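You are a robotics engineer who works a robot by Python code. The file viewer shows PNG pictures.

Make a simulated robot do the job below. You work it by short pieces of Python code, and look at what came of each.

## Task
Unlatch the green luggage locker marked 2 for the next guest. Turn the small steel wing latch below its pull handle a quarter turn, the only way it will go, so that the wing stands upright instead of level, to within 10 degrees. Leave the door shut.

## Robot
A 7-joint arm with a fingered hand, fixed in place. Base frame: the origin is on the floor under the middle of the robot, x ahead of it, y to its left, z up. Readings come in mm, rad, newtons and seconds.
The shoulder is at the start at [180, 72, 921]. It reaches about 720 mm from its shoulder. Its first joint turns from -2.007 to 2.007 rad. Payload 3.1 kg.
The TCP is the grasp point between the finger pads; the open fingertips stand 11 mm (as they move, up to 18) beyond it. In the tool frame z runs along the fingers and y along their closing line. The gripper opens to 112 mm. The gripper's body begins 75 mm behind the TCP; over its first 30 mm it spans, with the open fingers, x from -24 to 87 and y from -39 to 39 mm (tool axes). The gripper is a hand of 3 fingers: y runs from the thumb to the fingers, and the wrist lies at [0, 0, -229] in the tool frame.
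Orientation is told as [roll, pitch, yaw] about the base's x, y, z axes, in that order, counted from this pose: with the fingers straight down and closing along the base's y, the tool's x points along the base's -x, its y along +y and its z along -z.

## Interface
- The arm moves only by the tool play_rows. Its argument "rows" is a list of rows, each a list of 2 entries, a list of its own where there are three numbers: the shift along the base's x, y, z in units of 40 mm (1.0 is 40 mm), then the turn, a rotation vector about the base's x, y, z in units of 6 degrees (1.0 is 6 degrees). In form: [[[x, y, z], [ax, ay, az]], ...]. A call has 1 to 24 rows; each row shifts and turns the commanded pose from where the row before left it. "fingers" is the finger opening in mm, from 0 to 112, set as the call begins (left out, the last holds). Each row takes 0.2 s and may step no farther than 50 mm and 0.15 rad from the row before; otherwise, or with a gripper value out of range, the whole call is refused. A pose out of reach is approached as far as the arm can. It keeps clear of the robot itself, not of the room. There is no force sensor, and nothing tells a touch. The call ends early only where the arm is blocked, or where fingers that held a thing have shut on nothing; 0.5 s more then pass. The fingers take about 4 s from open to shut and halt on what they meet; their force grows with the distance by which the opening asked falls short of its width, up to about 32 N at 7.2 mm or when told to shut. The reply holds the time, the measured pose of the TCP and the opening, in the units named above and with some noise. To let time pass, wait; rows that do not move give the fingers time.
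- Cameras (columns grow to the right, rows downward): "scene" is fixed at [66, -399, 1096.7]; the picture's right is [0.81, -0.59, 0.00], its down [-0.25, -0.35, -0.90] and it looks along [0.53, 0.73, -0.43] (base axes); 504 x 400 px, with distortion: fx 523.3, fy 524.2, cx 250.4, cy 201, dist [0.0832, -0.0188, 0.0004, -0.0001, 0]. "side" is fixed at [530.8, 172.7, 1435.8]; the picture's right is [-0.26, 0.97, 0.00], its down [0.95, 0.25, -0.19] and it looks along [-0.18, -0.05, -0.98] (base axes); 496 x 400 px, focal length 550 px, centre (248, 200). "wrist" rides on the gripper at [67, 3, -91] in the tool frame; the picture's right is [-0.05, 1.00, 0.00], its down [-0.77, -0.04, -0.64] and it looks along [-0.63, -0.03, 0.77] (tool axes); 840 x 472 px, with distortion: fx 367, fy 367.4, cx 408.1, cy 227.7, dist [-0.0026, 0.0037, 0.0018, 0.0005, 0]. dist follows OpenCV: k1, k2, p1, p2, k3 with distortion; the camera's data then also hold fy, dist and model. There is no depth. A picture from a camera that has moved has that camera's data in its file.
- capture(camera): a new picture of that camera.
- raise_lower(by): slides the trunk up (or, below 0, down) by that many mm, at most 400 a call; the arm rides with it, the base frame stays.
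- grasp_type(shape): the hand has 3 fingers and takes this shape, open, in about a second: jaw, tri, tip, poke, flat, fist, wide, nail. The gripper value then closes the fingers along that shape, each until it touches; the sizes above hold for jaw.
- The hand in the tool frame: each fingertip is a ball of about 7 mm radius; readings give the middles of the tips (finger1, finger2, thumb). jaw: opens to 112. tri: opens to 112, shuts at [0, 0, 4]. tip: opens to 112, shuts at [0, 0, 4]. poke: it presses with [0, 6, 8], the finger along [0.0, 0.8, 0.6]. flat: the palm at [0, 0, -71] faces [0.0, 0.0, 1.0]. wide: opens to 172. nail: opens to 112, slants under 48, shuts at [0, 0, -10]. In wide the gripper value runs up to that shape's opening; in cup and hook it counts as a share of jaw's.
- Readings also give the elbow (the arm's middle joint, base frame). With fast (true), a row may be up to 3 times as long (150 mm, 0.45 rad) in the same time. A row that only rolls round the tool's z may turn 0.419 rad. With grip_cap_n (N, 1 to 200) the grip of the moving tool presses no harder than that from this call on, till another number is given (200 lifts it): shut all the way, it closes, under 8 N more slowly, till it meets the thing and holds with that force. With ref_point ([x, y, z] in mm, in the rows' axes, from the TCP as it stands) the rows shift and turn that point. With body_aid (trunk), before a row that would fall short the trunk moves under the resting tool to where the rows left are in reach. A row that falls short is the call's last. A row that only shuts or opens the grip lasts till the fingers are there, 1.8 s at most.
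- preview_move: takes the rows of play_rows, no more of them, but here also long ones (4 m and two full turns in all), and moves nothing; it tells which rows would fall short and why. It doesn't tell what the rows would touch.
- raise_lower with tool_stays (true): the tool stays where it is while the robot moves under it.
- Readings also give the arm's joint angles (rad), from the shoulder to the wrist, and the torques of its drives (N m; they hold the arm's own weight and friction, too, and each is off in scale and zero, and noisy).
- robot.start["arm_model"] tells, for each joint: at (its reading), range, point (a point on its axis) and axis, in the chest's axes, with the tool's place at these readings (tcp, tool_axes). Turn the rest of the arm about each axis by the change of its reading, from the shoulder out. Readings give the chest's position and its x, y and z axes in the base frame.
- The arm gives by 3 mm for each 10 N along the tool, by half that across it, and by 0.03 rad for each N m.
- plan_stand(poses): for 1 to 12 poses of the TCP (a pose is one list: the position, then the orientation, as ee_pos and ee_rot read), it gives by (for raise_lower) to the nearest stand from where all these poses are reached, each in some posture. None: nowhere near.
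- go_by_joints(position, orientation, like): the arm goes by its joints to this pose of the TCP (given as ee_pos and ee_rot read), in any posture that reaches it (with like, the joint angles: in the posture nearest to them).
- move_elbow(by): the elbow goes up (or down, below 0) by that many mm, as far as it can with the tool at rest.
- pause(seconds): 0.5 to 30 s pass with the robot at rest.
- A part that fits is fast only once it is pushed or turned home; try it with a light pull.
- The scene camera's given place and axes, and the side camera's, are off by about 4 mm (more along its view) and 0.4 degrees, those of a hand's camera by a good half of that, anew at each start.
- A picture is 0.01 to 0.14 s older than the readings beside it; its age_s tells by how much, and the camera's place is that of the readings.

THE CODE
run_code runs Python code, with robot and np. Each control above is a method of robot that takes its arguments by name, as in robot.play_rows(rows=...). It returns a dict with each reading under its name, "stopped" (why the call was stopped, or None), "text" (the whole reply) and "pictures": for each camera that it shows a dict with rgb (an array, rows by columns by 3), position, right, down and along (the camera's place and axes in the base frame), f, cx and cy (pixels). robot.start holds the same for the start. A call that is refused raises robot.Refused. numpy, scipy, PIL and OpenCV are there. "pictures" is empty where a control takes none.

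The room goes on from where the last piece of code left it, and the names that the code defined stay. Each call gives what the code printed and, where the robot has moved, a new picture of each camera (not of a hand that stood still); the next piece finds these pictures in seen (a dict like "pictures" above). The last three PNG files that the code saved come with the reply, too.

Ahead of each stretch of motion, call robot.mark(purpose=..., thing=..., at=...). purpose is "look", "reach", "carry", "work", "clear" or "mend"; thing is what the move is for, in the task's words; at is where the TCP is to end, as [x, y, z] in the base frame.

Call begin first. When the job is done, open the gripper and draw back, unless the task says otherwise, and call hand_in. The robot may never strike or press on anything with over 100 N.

Request:
begin()

```text
The code runs in /workdir/runs/start0.
clock: 0.0
ee_pos: [332.8, 255.7, 813.2]
ee_rot: [0.001, -0.001, -0.001]
finger_gap: 111.8
shape: jaw
fingertips: [[9.9, 62.1, 5.0], [-10.6, 61.7, 4.3], [0.4, -63.0, 3.6]]
joint angles: [-0.539, -0.337, 0.063, 2.262, 0.002, 0.815, -0.696]
joint torques: [0.06, -0.27, -4.16, -3.01, 0.04, 0.0, -0.01]
elbow: [208.9, 108.2, 1175.0]
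trunk travel left (down, up): [-518.0, 472.0]
chest position: [0.5, 2.6, 940.7]
chest axes: [[1.0, 0.0004, -0.0009], [-0.0004, 1.0, -0.0024], [0.0009, 0.0024, 1.0]]
at 0 s; pictures: scene, wrist, side
```

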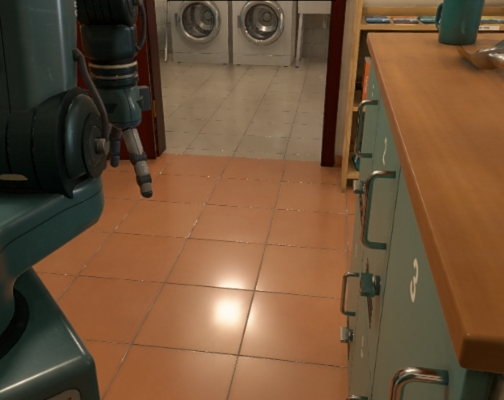

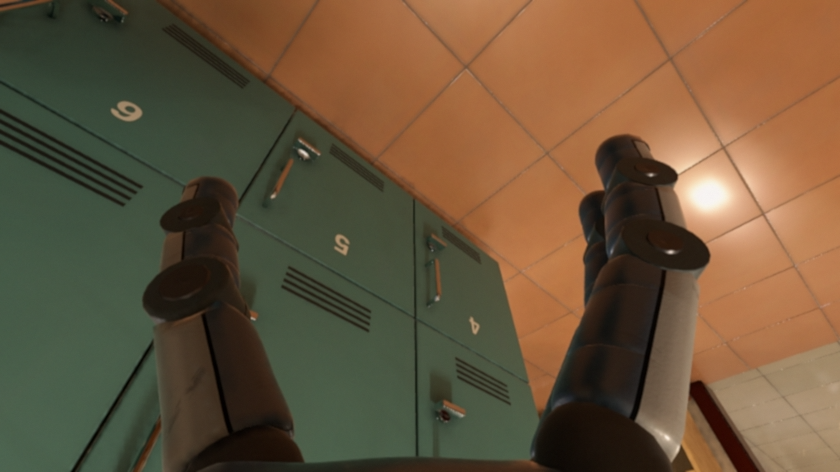

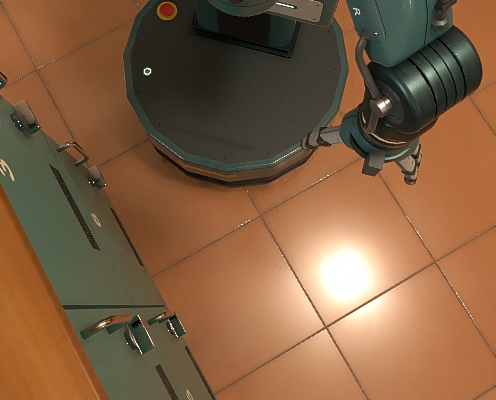

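```python
from PIL import Image
import json
s=robot.start
for k,v in s.items():
    if k!='pictures': print(k,v)
for c,p in s['pictures'].items():
    print(c,{k:v for k,v in p.items() if k!='rgb'})
    im=Image.fromarray(p['rgb']); k=3 if c!='wrist' else 2
    im.resize((im.width*k,im.height*k),Image.LANCZOS).save(c+'0.png')
```

```text
stopped None
text clock: 0.0
ee_pos: [332.8, 255.7, 813.2]
ee_rot: [0.001, -0.001, -0.001]
finger_gap: 111.8
shape: jaw
fingertips: [[9.9, 62.1, 5.0], [-10.6, 61.7, 4.3], [0.4, -63.0, 3.6]]
joint angles: [-0.539, -0.337, 0.063, 2.262, 0.002, 0.815, -0.696]
joint torques: [0.06, -0.27, -4.16, -3.01, 0.04, 0.0, -0.01]
elbow: [208.9, 108.2, 1175.0]
trunk travel left (down, up): [-518.0, 472.0]
chest position: [0.5, 2.6, 940.7]
chest axes: [[1.0, 0.0004, -0.0009], [-0.0004, 1.0, -0.0024], [0.0009, 0.0024, 1.0]]
clock 0.0
ee_pos [332.8, 255.7, 813.2]
ee_rot [0.001, -0.001, -0.001]
finger_gap 111.8
shape jaw
fingertips [[9.9, 62.1, 5.0], [-10.6, 61.7, 4.3], [0.4, -63.0, 3.6]]
joint angles [-0.539, -0.337, 0.063, 2.262, 0.002, 0.815, -0.696]
joint torques [0.06, -0.27, -4.16, -3.01, 0.04, 0.0, -0.01]
elbow [208.9, 108.2, 1175.0]
trunk travel left (down, up) [-518.0, 472.0]
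chest position [0.5, 2.6, 940.7]
chest axes [[1.0, 0.0004, -0.0009], [-0.0004, 1.0, -0.0024], [0.0009, 0.0024, 1.0]]
arm_model {'at': [-0.54, -0.3365, 0.06353, 2.2616, 0.00122, 0.81542, -0.69569], 'range': [[-1.95477, 1.95477], [-2.35619, 2.35619], [-0.31416, 2.70526], [0.03491, 2.56563], [-2.86234, 2.86234], [-2.00713, 2.00713], [-3.00197, 3.00197]], 'point': [[59.3, -2.0, -99.8], [179.3, 69.8, -19.6], [179.3, 69.7, 0.4], [210.0, 106.3, 233.5], [258.5, 164.6, 208.2], [330.6, 251.4, 102.7], [330.7, 251.7, 32.7]], 'axis': [[0.0009, 0.0024, -1.0], [0.0009, 0.0024, -1.0], [-0.7685, 0.6399, 0.0009], [-0.7685, 0.6399, 0.0009], [0.4669, 0.5617, -0.683], [-0.7679, 0.6405, 0.0018], [0.0009, 0.0038, -1.0]], 'slides': [False, False, False, False, False, False, False], 'tcp': [330.9, 252.3, -126.0], 'tool_axes': [[-1.0, -0.0005, -0.0009], [-0.0005, 1.0, 0.0038], [0.0009, 0.0038, -1.0]]}
scene {'position': array([  66. , -399. , 1096.7]), 'right': array([ 0.8081, -0.589 ,  0.    ]), 'down': array([-0.2548, -0.3496, -0.9016]), 'along': array([ 0.531 ,  0.7286, -0.4326]), 'f': 523.3, 'cx': 250.4, 'cy': 201.0, 'fy': 524.2, 'dist': array([ 0.0832, -0.0188,  0.0004, -0.0001,  0.    ]), 'model': 'radial', 'age_s': 0.099}
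wrist {'position': array([266.7, 260.7, 906. ]), 'right': array([ 0.0464,  0.999 , -0.001 ]), 'down': array([ 0.7712, -0.0352,  0.6355]), 'along': array([ 0.6348, -0.0303, -0.772 ]), 'f': 367.0, 'cx': 408.1, 'cy': 227.7, 'fy': 367.4, 'dist': array([-0.0026,  0.0037,  0.0018,  0.0005,  0.    ]), 'model': 'radial', 'age_s': 0.1}
side {'position': array([ 530.8,  172.7, 1435.8]), 'right': array([-0.2572,  0.9664,  0.    ]), 'down': array([ 0.9493,  0.2527, -0.1872]), 'along': array([-0.1809, -0.0482, -0.9823]), 'f': 549.5, 'cx': 248.0, 'cy': 200.0, 'age_s': 0.096}
at 0 s; pictures: scene0.png, wrist0.png, side0.png
```

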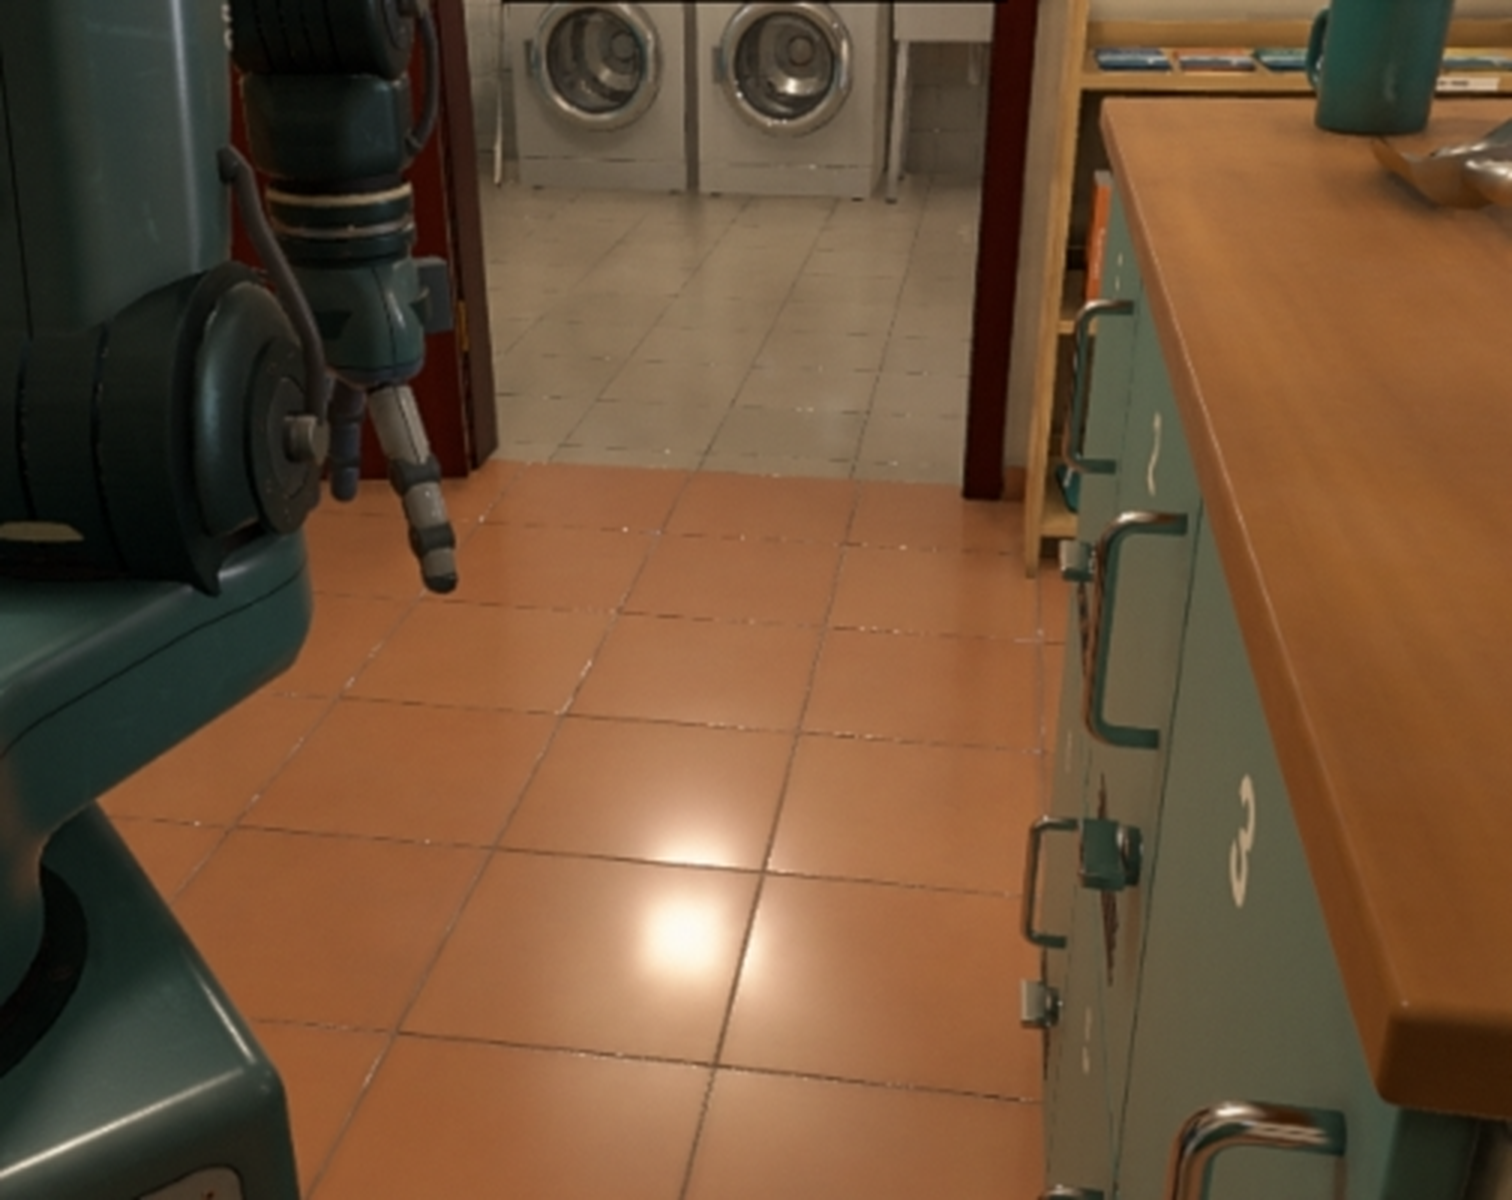

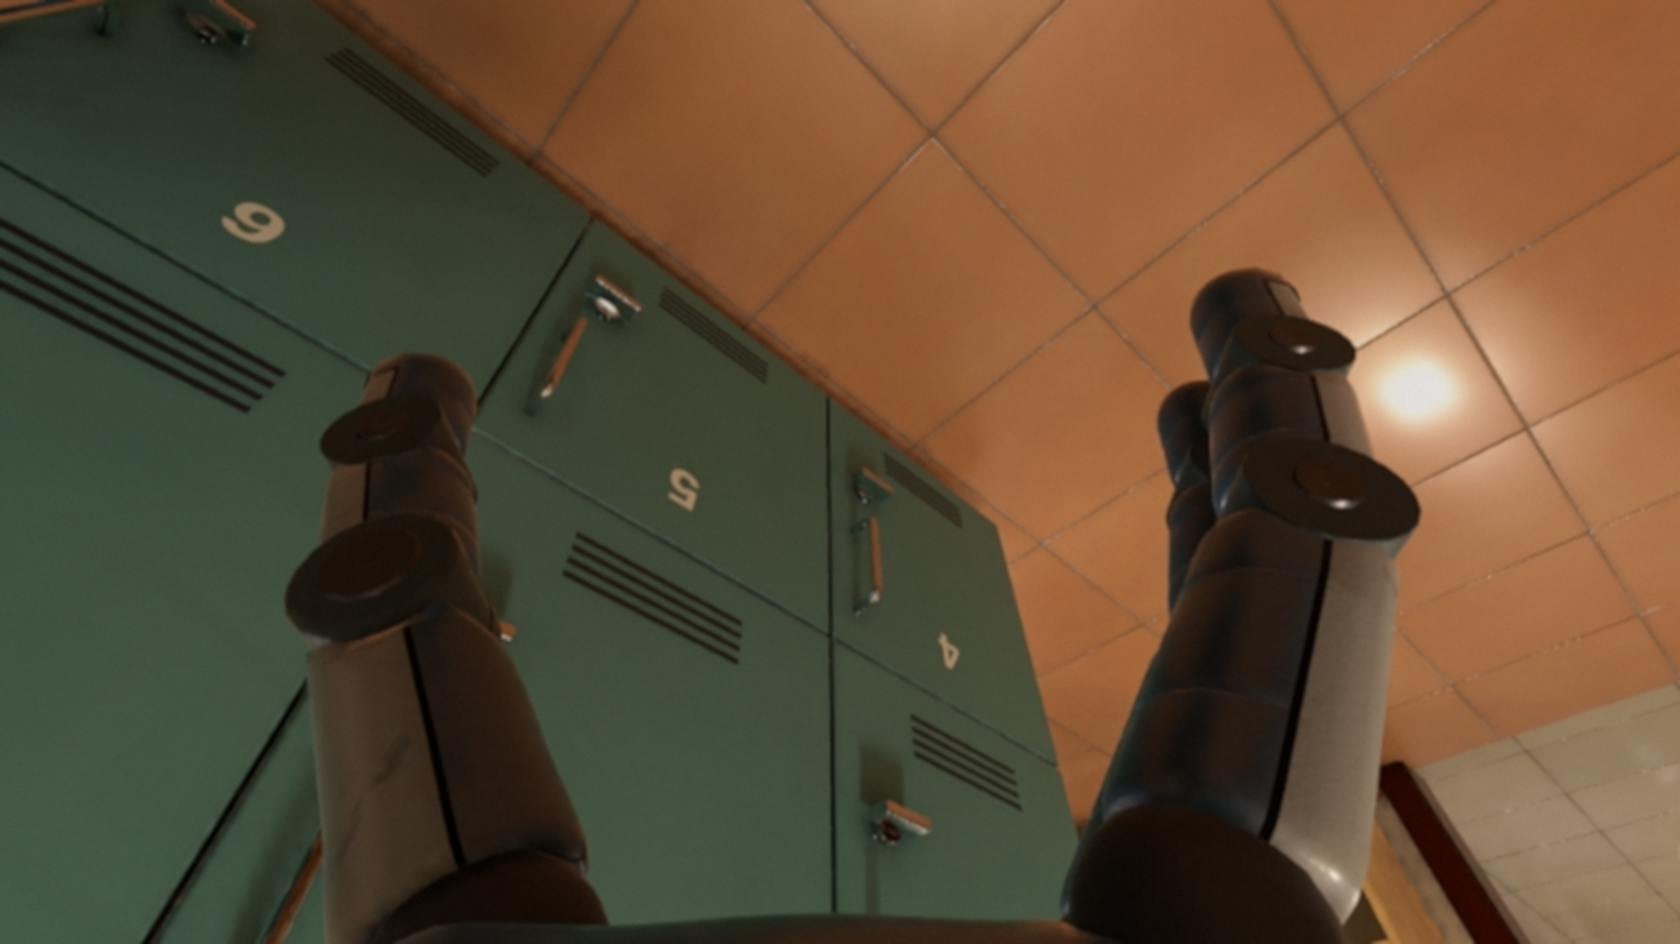

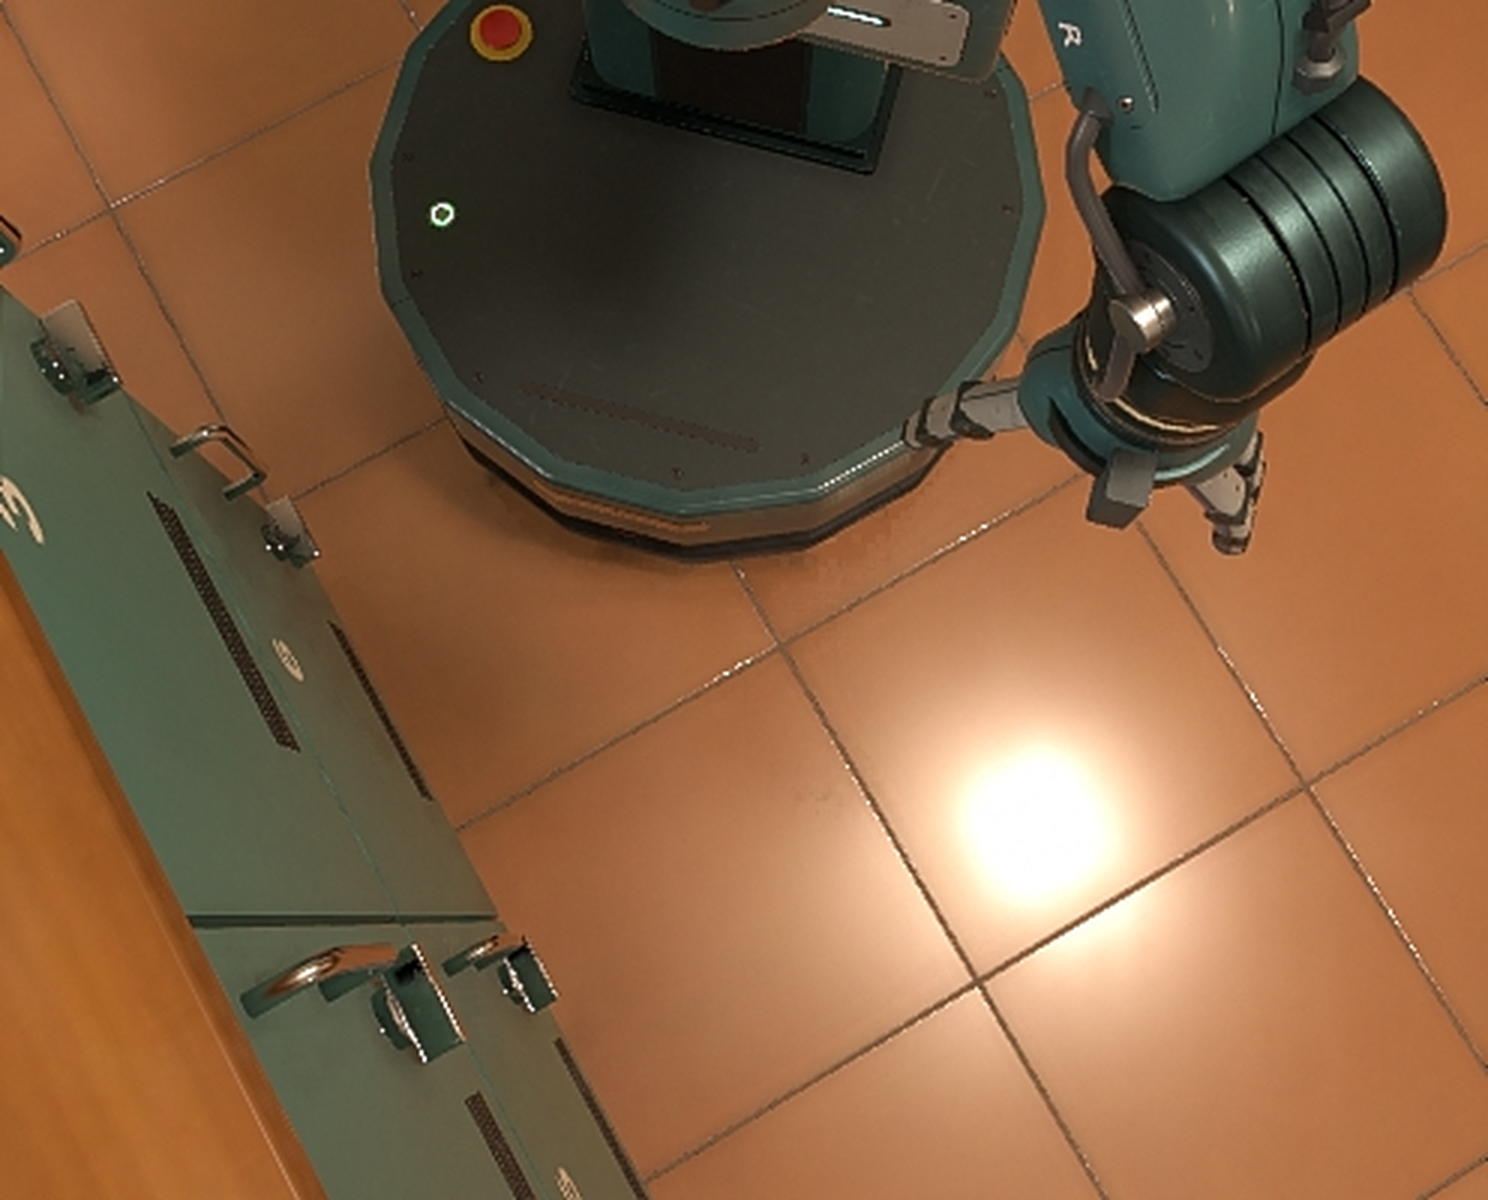

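```python
import cv2
from scipy.spatial.transform import Rotation as Rot
P0=s['pictures']
def ray(p,u,v):
    K=np.array([[p['f'],0,p['cx']],[0,p.get('fy',p['f']),p['cy']],[0,0,1.]])
    d=np.array(p.get('dist',np.zeros(5)),float)
    x,y=cv2.undistortPoints(np.array([[[u,v]]],float),K,d)[0,0]
    r=x*np.array(p['right'])+y*np.array(p['down'])+np.array(p['along'])
    return np.array(p['position'],float),r/np.linalg.norm(r)
def proj(p,X):
    X=np.atleast_2d(np.array(X,float))
    K=np.array([[p['f'],0,p['cx']],[0,p.get('fy',p['f']),p['cy']],[0,0,1.]])
    d=np.array(p.get('dist',np.zeros(5)),float)
    R=np.array([p['right'],p['down'],p['along']])
    Xc=(X-p['position'])@R.T
    return cv2.projectPoints(Xc,np.zeros(3),np.zeros(3),K,d)[0][:,0]
def tri(*rays):
    A=np.zeros((3,3));b=np.zeros(3)
    for o,d in rays:
        M=np.eye(3)-np.outer(d,d);A+=M;b+=M@o
    X=np.linalg.solve(A,b)
    return X,[round(float(np.linalg.norm(np.cross(X-o,d))),1) for o,d in rays]
from PIL import ImageDraw
def crop(rgb,x0,y0,x1,y1,k,name,pts=None,step=10,gain=1.0):
    if isinstance(rgb,dict): rgb=rgb['rgb']
    a=np.clip(255*(np.asarray(rgb,float)/255)**(1/gain),0,255).astype(np.uint8)
    im=Image.fromarray(a[y0:y1,x0:x1]).resize(((x1-x0)*k,(y1-y0)*k),Image.BICUBIC)
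    dr=ImageDraw.Draw(im)
    for x in range((x0//step+1)*step,x1,step):
        X=(x-x0+.5)*k; dr.line([X,0,X,8],fill='yellow'); dr.text((X+2,8),str(x),fill='yellow')
    for y in range((y0//step+1)*step,y1,step):
        Y=(y-y0+.5)*k; dr.line([0,Y,8,Y],fill='yellow'); dr.text((10,Y-4),str(y),fill='yellow')
    if pts is not None:
        for u,v in pts:
            X=(u-x0+.5)*k;Y=(v-y0+.5)*k; dr.ellipse([X-3,Y-3,X+3,Y+3],outline='red')
    im.save(name)
def avg(c,n=6):
    L=[robot.capture(camera=c)['pictures'][c] for _ in range(n)]
    p=dict(L[-1]); p['rgb']=np.mean([q['rgb'] for q in L],0).astype(np.uint8)
    for k in ('position','right','down','along'): p[k]=np.mean([q[k] for q in L],0)
    return p
A0={c:avg(c) for c in ('scene','side','wrist')}
crop(A0['scene'],330,160,430,310,8,'a.png',gain=1.3)
crop(A0['side'],60,290,200,400,9,'b.png',gain=1.3)
crop(A0['wrist'],200,100,540,470,3,'c.png',step=20,gain=1.3)
```

```text
at 0 s; pictures: a.png, b.png, c.png
```

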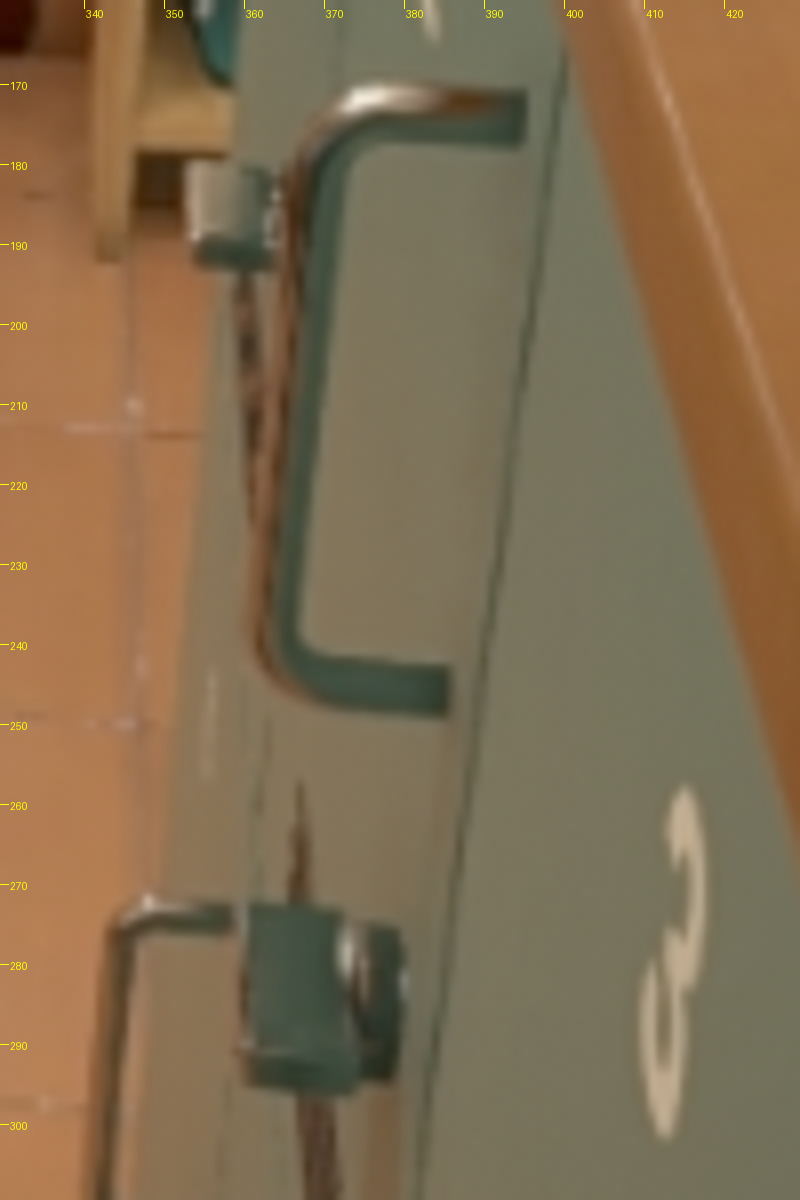

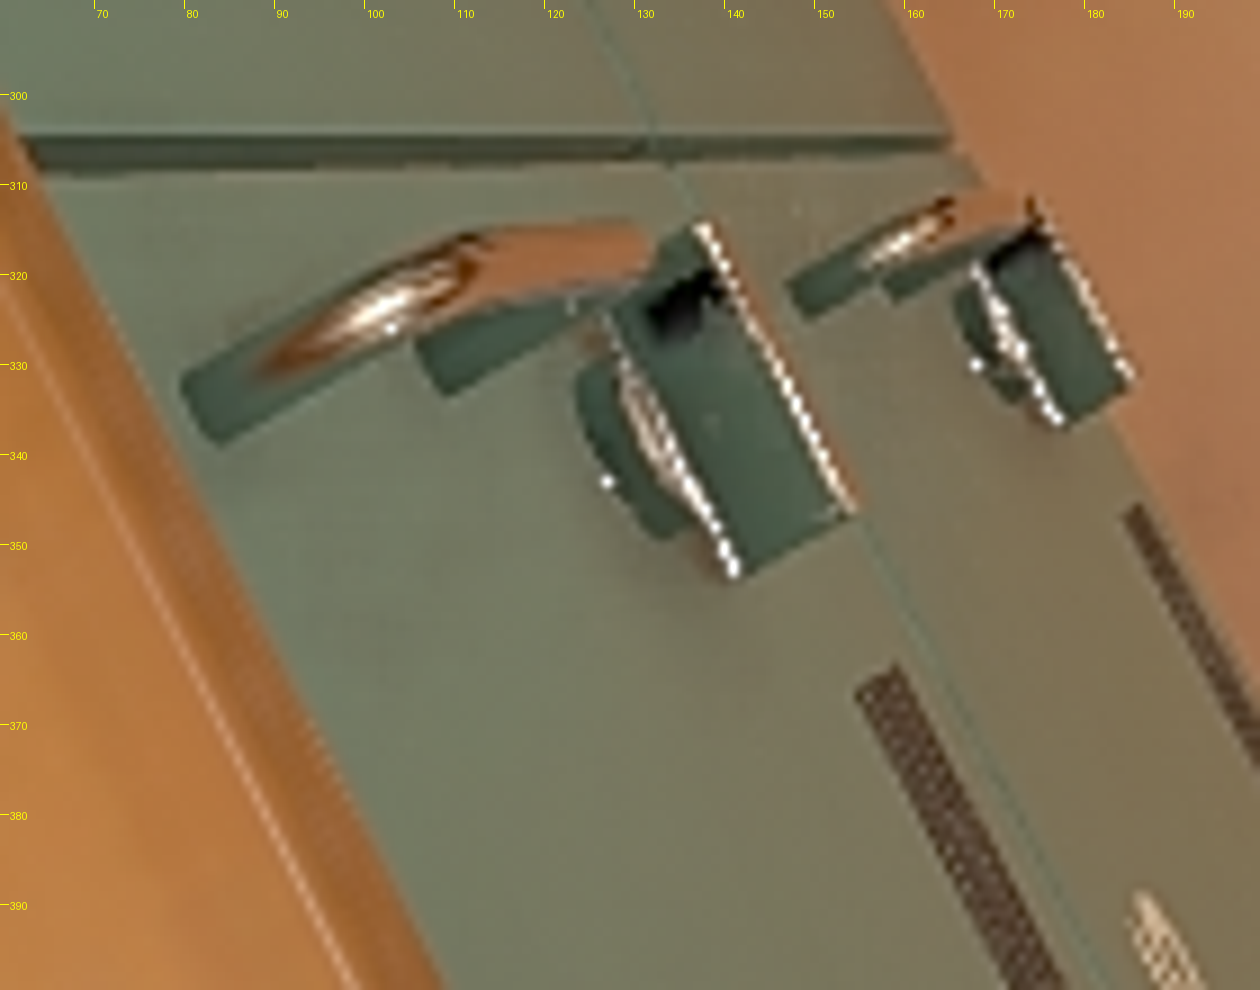

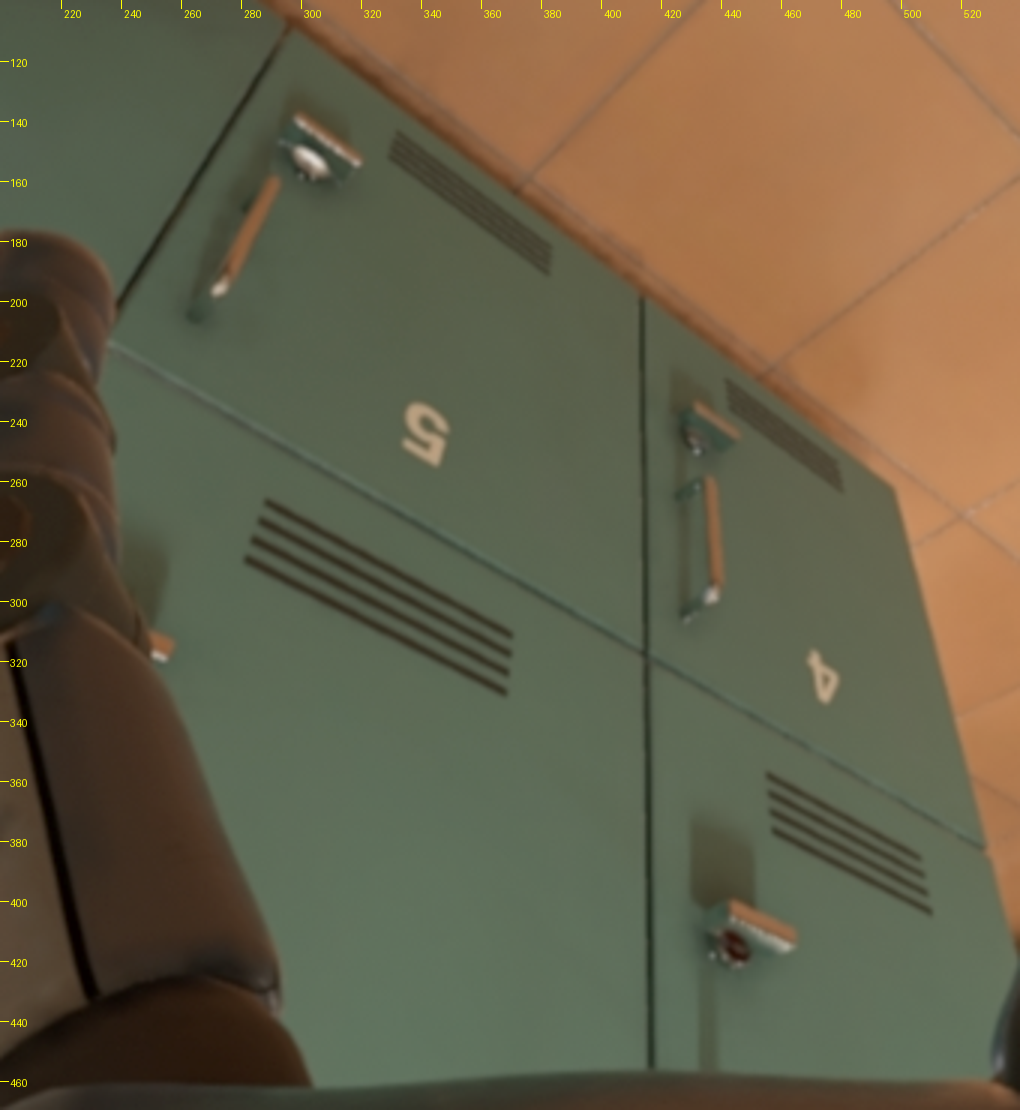

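```python
sc,sd,wr=A0['scene'],A0['side'],A0['wrist']
np.set_printoptions(precision=3,suppress=True)
pairs={'outer near':((359.5,291),(137.5,314.5)),'outer far':((360,272.5),(154.3,346.5)),'inner far':((371.5,273),(141.5,353.5)),'inner near':((374,292),(125,321.5)),
'handle top foot':((395.3,174.3),(81.7,335)),'handle low foot':((385.7,245.7),(107.5,330.5))}
for k,(a,b) in pairs.items(): print(k,*tri(ray(sc,*a),ray(sd,*b)))
print('outer far 3',*tri(ray(sc,360,272.5),ray(sd,154.3,346.5),ray(wr,255,319.5)))
print('5 outer far',*tri(ray(sd,185.5,332),ray(wr,319.5,155)))
print('5 outer near',*tri(ray(sd,175.3,313),ray(wr,298,140)))
print('5 handle top foot',*tri(ray(sd,148.3,323),ray(wr,264.5,205.5),ray(sc,358.5,274.3)))
print('1 outer near',*tri(ray(sc,353.3,189),ray(wr,442.5,405)))
print('1 outer far',*tri(ray(sc,353.3,179.5),ray(wr,463,416.5)))
print('gap cross',*tri(ray(sd,132,305.7),ray(wr,233,212.5)))
def onz(p,u,v,z):
    o,d=ray(p,u,v); return o+d*(z-o[2])/d[2]
# floor grid direction
for p,pts in ((sd,[(780/3,648/3),(978/3,983/3),(1305/3,787/3),(112/3,207/3)]),(wr,[(933/2,135/2),(1096/2,305/2),(1340/2,118/2),(1447/2,295/2),(1528/2,428/2)])):
    for u,v in pts: print(onz(p,u,v,0))
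crop(sc,330,0,504,200,6,'a.png',gain=1.3)
crop(sd,0,60,220,400,4,'b.png',gain=1.3,step=20)
```

```text
outer near [581.743  26.945 637.923] [3.7, 3.7]
outer far [618.648  61.892 637.412] [2.6, 2.6]
inner far [631.36   48.359 639.039] [3.7, 3.7]
inner near [595.978  12.46  638.656] [3.1, 3.1]
handle top foot [606.11    9.5   825.636] [2.7, 2.7]
handle low foot [606.077   9.828 715.486] [3.0, 3.0]
outer far 3 [618.682  61.835 638.077] [2.8, 2.4, 0.6]
5 outer far [621.143  59.593 228.865] [1.5, 1.5]
5 outer near [587.587  24.966 227.427] [0.9, 0.9]
5 handle top foot [573.962  57.001 595.822] [29.5, 75.5, 55.5]
1 outer near [833.51  286.437 643.221] [1.2, 1.2]
1 outer far [866.939 318.797 645.746] [1.7, 1.7]
gap cross [585.074 -19.368 467.05 ] [1.9, 1.9]
[299.858 144.009   0.   ]
[535.201 379.419   0.   ]
[300.819 615.286   0.   ]
[  58.249 -560.673    0.   ]
[529.879 385.156   0.   ]
[762.744 619.901   0.   ]
[532.386 855.098   0.   ]
[ 768.397 1090.121    0.   ]
[1004.599 1325.821    0.   ]
at 0 s; pictures: a.png, b.png
```

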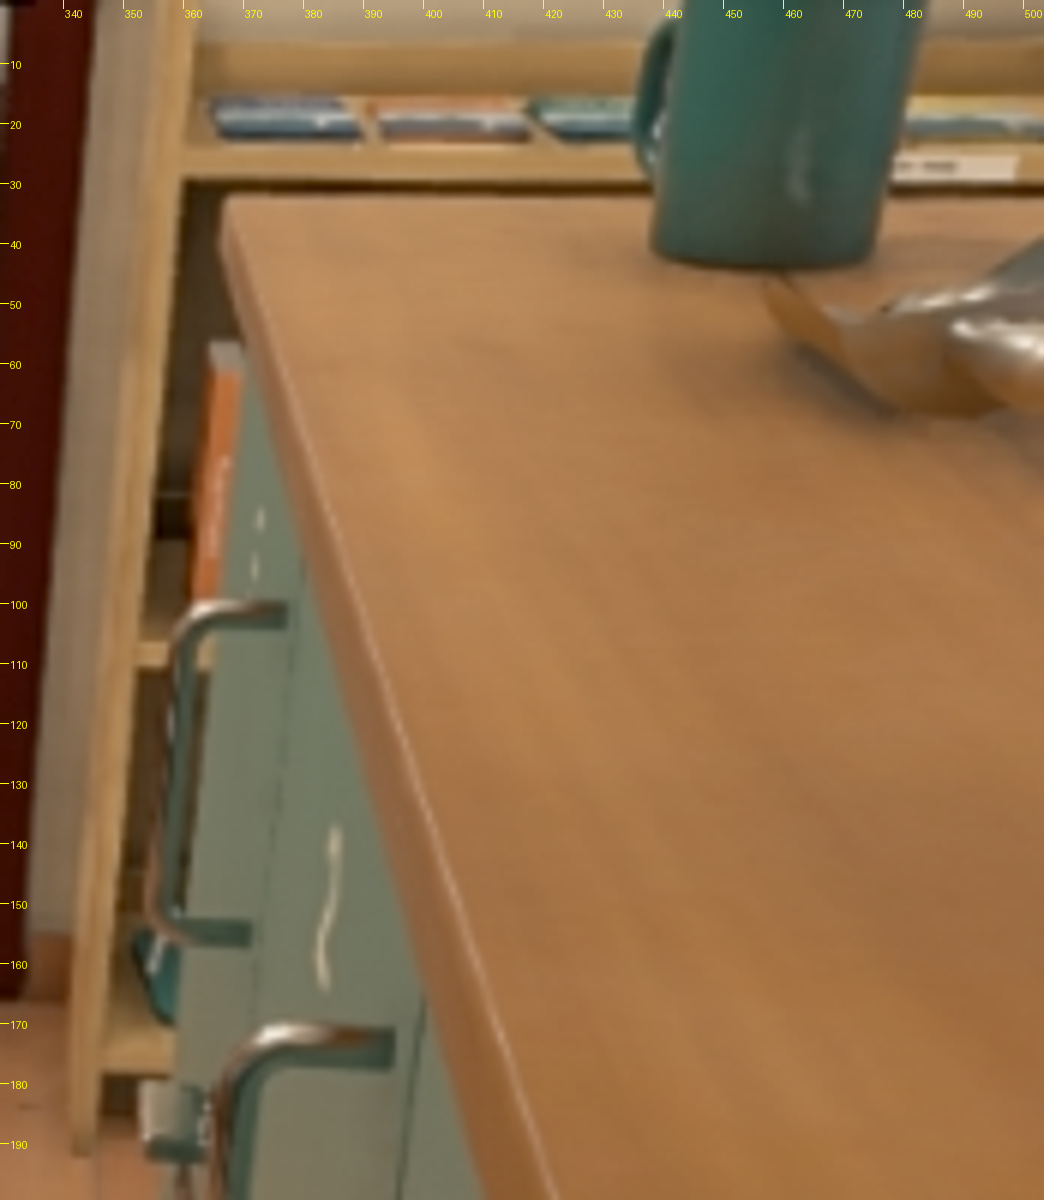

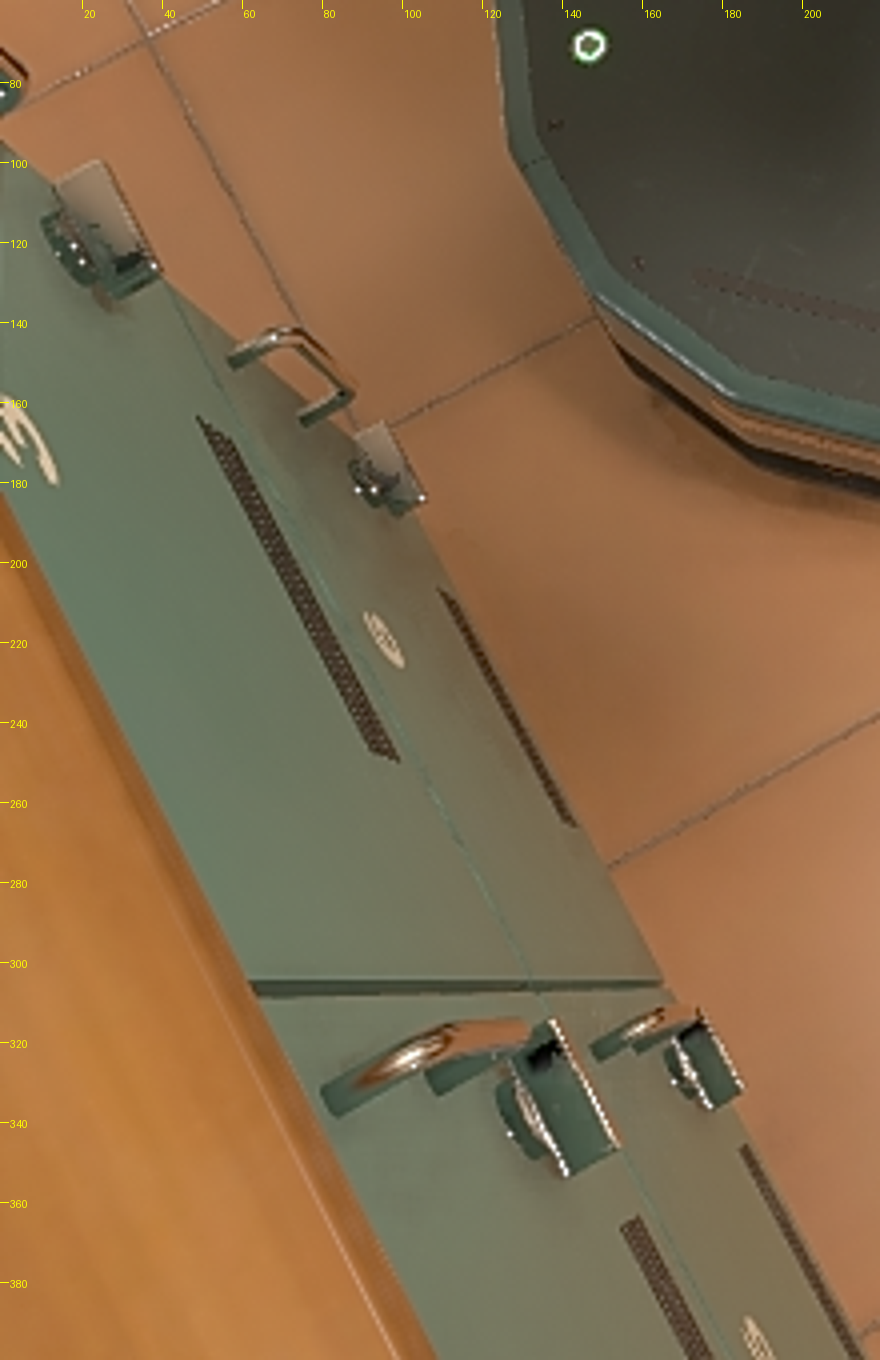

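```python
R0=np.diag([-1.,1,-1])
def R_of(rpy): return Rot.from_euler('xyz',rpy).as_matrix()@R0
def rpy_of(R): return Rot.from_matrix(R@R0.T).as_euler('xyz')
ang=np.radians(45.3)
t=np.array([np.cos(ang),np.sin(ang),0]); n=np.array([-t[1],t[0],0]); Z=np.array([0,0,1.])
W=np.array([607,37.4,634.])
RB=np.column_stack([-t,-Z,-n]); RA=np.column_stack([t,Z,-n])
print(np.linalg.det(RB),rpy_of(RB),rpy_of(RA))
def rows_between(p0,Ra,p1,Rb,N,ease=True):
    u=np.linspace(0,1,N+1)
    if ease: u=0.35*u+0.65*(1-np.cos(np.pi*u))/2
    rv=Rot.from_matrix(Rb@Ra.T).as_rotvec()
    return [[list((np.array(p1)-p0)*d/40),list(np.degrees(rv)*d/6)] for d in np.diff(u)]
p_s=np.array(s['ee_pos']);R_s=R_of(s['ee_rot'])
pre=W+n*75
for nm,Rg in (('B',RB),('A',RA)):
    r1=rows_between(p_s,R_s,pre,Rg,10)+rows_between(pre,Rg,W+4*n,Rg,1)
    for sg in (1,-1):
        rr=r1+[[[0,0,0],list(-n*sg*5)]]*3
        print(nm,sg,robot.preview_move(rows=rr)['text'])
am=s['arm_model']
def fk(q,chest=np.array(s['chest position'])):
    R=np.eye(3);p=np.zeros(3);pts=[]
    for i in range(7):
        a=np.array(am['axis'][i]);a=a/np.linalg.norm(a);c=np.array(am['point'][i])
        pts.append(R@c+p+chest)
        Ri=Rot.from_rotvec(a*(q[i]-am['at'][i])).as_matrix()
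        p=R@(c-Ri@c)+p;R=R@Ri
    return R@np.array(am['tcp'])+p+chest,R@np.array(am['tool_axes']).T,pts
from scipy.optimize import least_squares
def ik(p,R,q0):
    lo,hi=np.array(am['range']).T
    def f(q):
        a,b,_=fk(q);return np.r_[a-p,200*Rot.from_matrix(b@R.T).as_rotvec(),2*(q-q0)]
    return least_squares(f,q0,bounds=(lo,hi)).x
for Rg in (RB,RA):
    q=np.array(s['joint angles']);rv=Rot.from_matrix(Rg@R_s.T).as_rotvec()
    for u in np.linspace(0,1,11)[1:]:
        q=ik(p_s+(pre-p_s)*u,Rot.from_rotvec(rv*u).as_matrix()@R_s,q); print(q,fk(q)[2][3],fk(q)[2][5])
    q=ik(W+4*n,Rg,q);print('end',q,fk(q)[0])
```

```text
1.0 [-1.571  0.     0.791] [ 1.571  0.    -2.351]
B 1 every row is in reach
fingertips at the last pose, as now bent (base frame): [[650.0, 81.0, 625.0], [650.0, 81.0, 645.0], [561.0, -8.0, 635.0]]
B -1 every row is in reach
fingertips at the last pose, as now bent (base frame): [[563.0, -8.0, 645.0], [563.0, -8.0, 625.0], [650.0, 82.0, 635.0]]
A 1 would fall short: row 13, 14 (row 13: joint 4, 7 at its end (1 is at the shoulder); short by 1.0 mm and 0.349 rad; another posture of the arm reaches the last pose; with body_aid the robot looks for a place from which the rows are in reach)
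fingertips at the last pose, as now bent (base frame): [[563.0, -8.0, 645.0], [563.0, -8.0, 625.0], [650.0, 82.0, 635.0]]
A -1 every row is in reach
fingertips at the last pose, as now bent (base frame): [[650.0, 81.0, 625.0], [650.0, 81.0, 645.0], [561.0, -8.0, 635.0]]
[-0.565 -0.318  0.19   2.214 -0.199  0.82  -0.607] [ 226.821  134.624 1166.298] [ 339.506  272.16  1021.065]
[-0.583 -0.312  0.317  2.176 -0.398  0.831 -0.504] [ 242.207  158.842 1154.832] [344.888 287.044 994.436]
[-0.589 -0.317  0.456  2.136 -0.597  0.854 -0.386] [ 258.37   182.948 1138.246] [349.121 299.151 962.273]
[-0.584 -0.333  0.609  2.089 -0.786  0.896 -0.266] [ 275.011  205.913 1115.566] [352.728 307.638 924.995]
[-0.571 -0.35   0.777  2.027 -0.957  0.962 -0.157] [ 291.585  226.218 1086.163] [356.256 311.762 883.174]
[-0.554 -0.363  0.957  1.945 -1.107  1.051 -0.071] [ 307.547  241.836 1050.012] [360.251 310.914 837.516]
[-0.535 -0.364  1.148  1.836 -1.239  1.161 -0.015] [ 322.396  250.41  1007.764] [365.25  304.629 788.839]
[-0.513 -0.352  1.35   1.692 -1.358  1.289  0.004] [335.437 249.593 960.618] [371.755 292.603 738.053]
[-0.487 -0.327  1.563  1.502 -1.478  1.429 -0.022] [345.356 237.395 909.952] [380.227 274.701 686.13 ]
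[-0.456 -0.286  1.796  1.243 -1.62   1.567 -0.105] [349.298 212.295 856.483] [391.065 250.962 634.078]
end [-0.326 -0.231  1.817  1.146 -1.801  1.531 -0.176] [604.151  40.214 634.004]
[-0.584 -0.241  0.005  2.465 -0.193  0.515 -0.408] [ 199.832  102.497 1176.588] [ 313.431  225.877 1019.81 ]
[-0.323 -0.68   0.079  2.566 -0.882  0.346  0.603] [ 220.239   87.934 1173.384] [294.438 204.327 989.939]
[ 0.016 -1.203  0.302  2.505 -1.5    0.488  1.574] [ 237.787   92.224 1156.129] [277.637 190.894 952.709]
[ 0.173 -1.427  0.531  2.438 -1.721  0.702  2.079] [ 243.579  116.648 1127.466] [266.09  185.409 909.593]
[ 0.235 -1.513  0.766  2.339 -1.755  0.911  2.391] [ 249.791  146.764 1087.997] [261.999 187.243 862.351]
[ 0.249 -1.517  0.997  2.186 -1.701  1.088  2.598] [ 259.776  171.818 1041.159] [267.069 195.139 812.89 ]
[ 0.232 -1.456  1.217  1.977 -1.616  1.236  2.733] [274.975 186.764 991.819] [282.427 207.461 763.303]
[ 0.191 -1.34   1.425  1.715 -1.534  1.369  2.814] [294.526 190.898 942.685] [308.52  222.282 715.699]
[ 0.119 -1.166  1.632  1.394 -1.473  1.494  2.855] [315.307 185.685 893.712] [345.077 237.509 672.055]
[-0.017 -0.897  1.861  0.992 -1.454  1.607  2.852] [331.914 174.029 842.111] [391.125 251.02  634.096]
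end [ 0.073 -0.789  1.884  0.92  -1.642  1.547  2.802] [604.151  40.213 634.004]
at 0 s; pictures: scene, wrist, side
```

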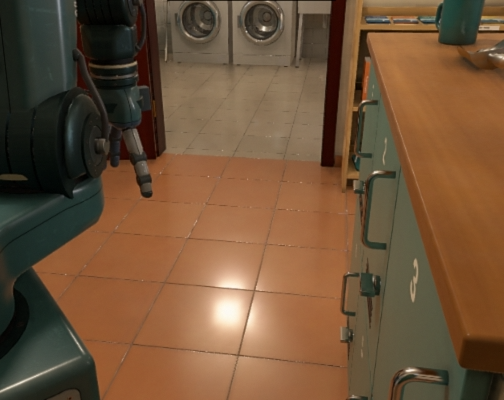

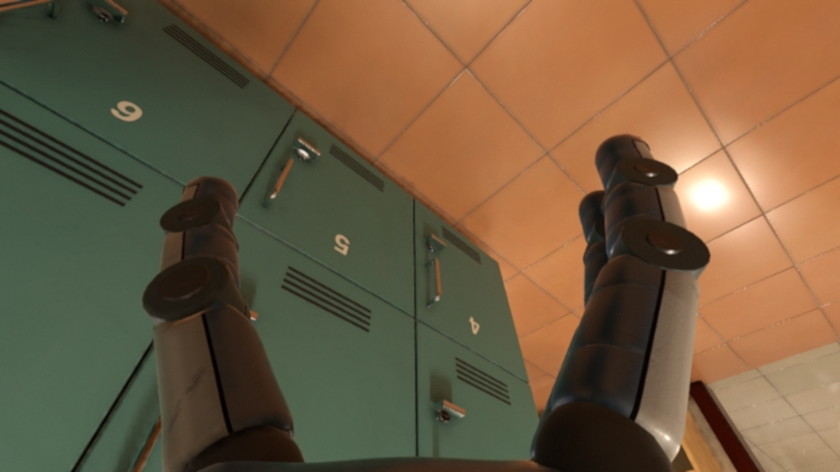

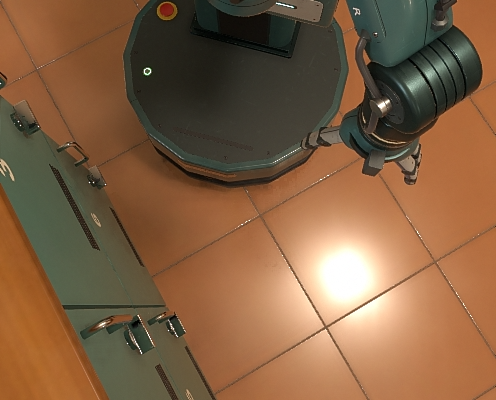

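```python
rows=rows_between(p_s,R_s,pre,RB,18)
print(max(np.linalg.norm(r[1])*6 for r in rows))
robot.mark(purpose='reach',thing='wing latch of locker 2',at=list(W+4*n))
r=robot.play_rows(rows=rows,fingers=36)
print(r['text'],pre)
cmd_p,cmd_R=pre.copy(),RB.copy()
A1={c:avg(c) for c in ('scene','side','wrist')}
crop(A1['wrist'],0,0,840,472,2,'a.png',step=40,gain=1.2)
```

```text
7.480101295581271
clock: 4.6
ee_pos: [552.1, 89.2, 634.1]
ee_rot: [-1.57, 0.003, 0.788]
finger_gap: 35.8
shape: jaw
fingertips: [[9.7, 24.9, 3.9], [-9.9, 25.4, 3.9], [0.6, -25.0, 3.2]]
joint angles: [-0.471, -0.264, 1.782, 1.274, -1.623, 1.566, -0.086]
joint torques: [0.28, -0.55, -8.02, -1.08, -0.06, 0.7, 0.01]
elbow: [349.0, 213.0, 860.3]
joints allow a turn about the tool's z of: [3.142, -2.793]
trunk travel left (down, up): [-518.0, 472.0]
chest position: [1.5, 3.2, 940.5]
chest axes: [[1.0, 0.0, -0.0015], [0.0, 1.0, -0.0026], [0.0015, 0.0026, 1.0]] [553.69   90.155 634.   ]
at 5 s; pictures: scene, wrist, side, a.png
```

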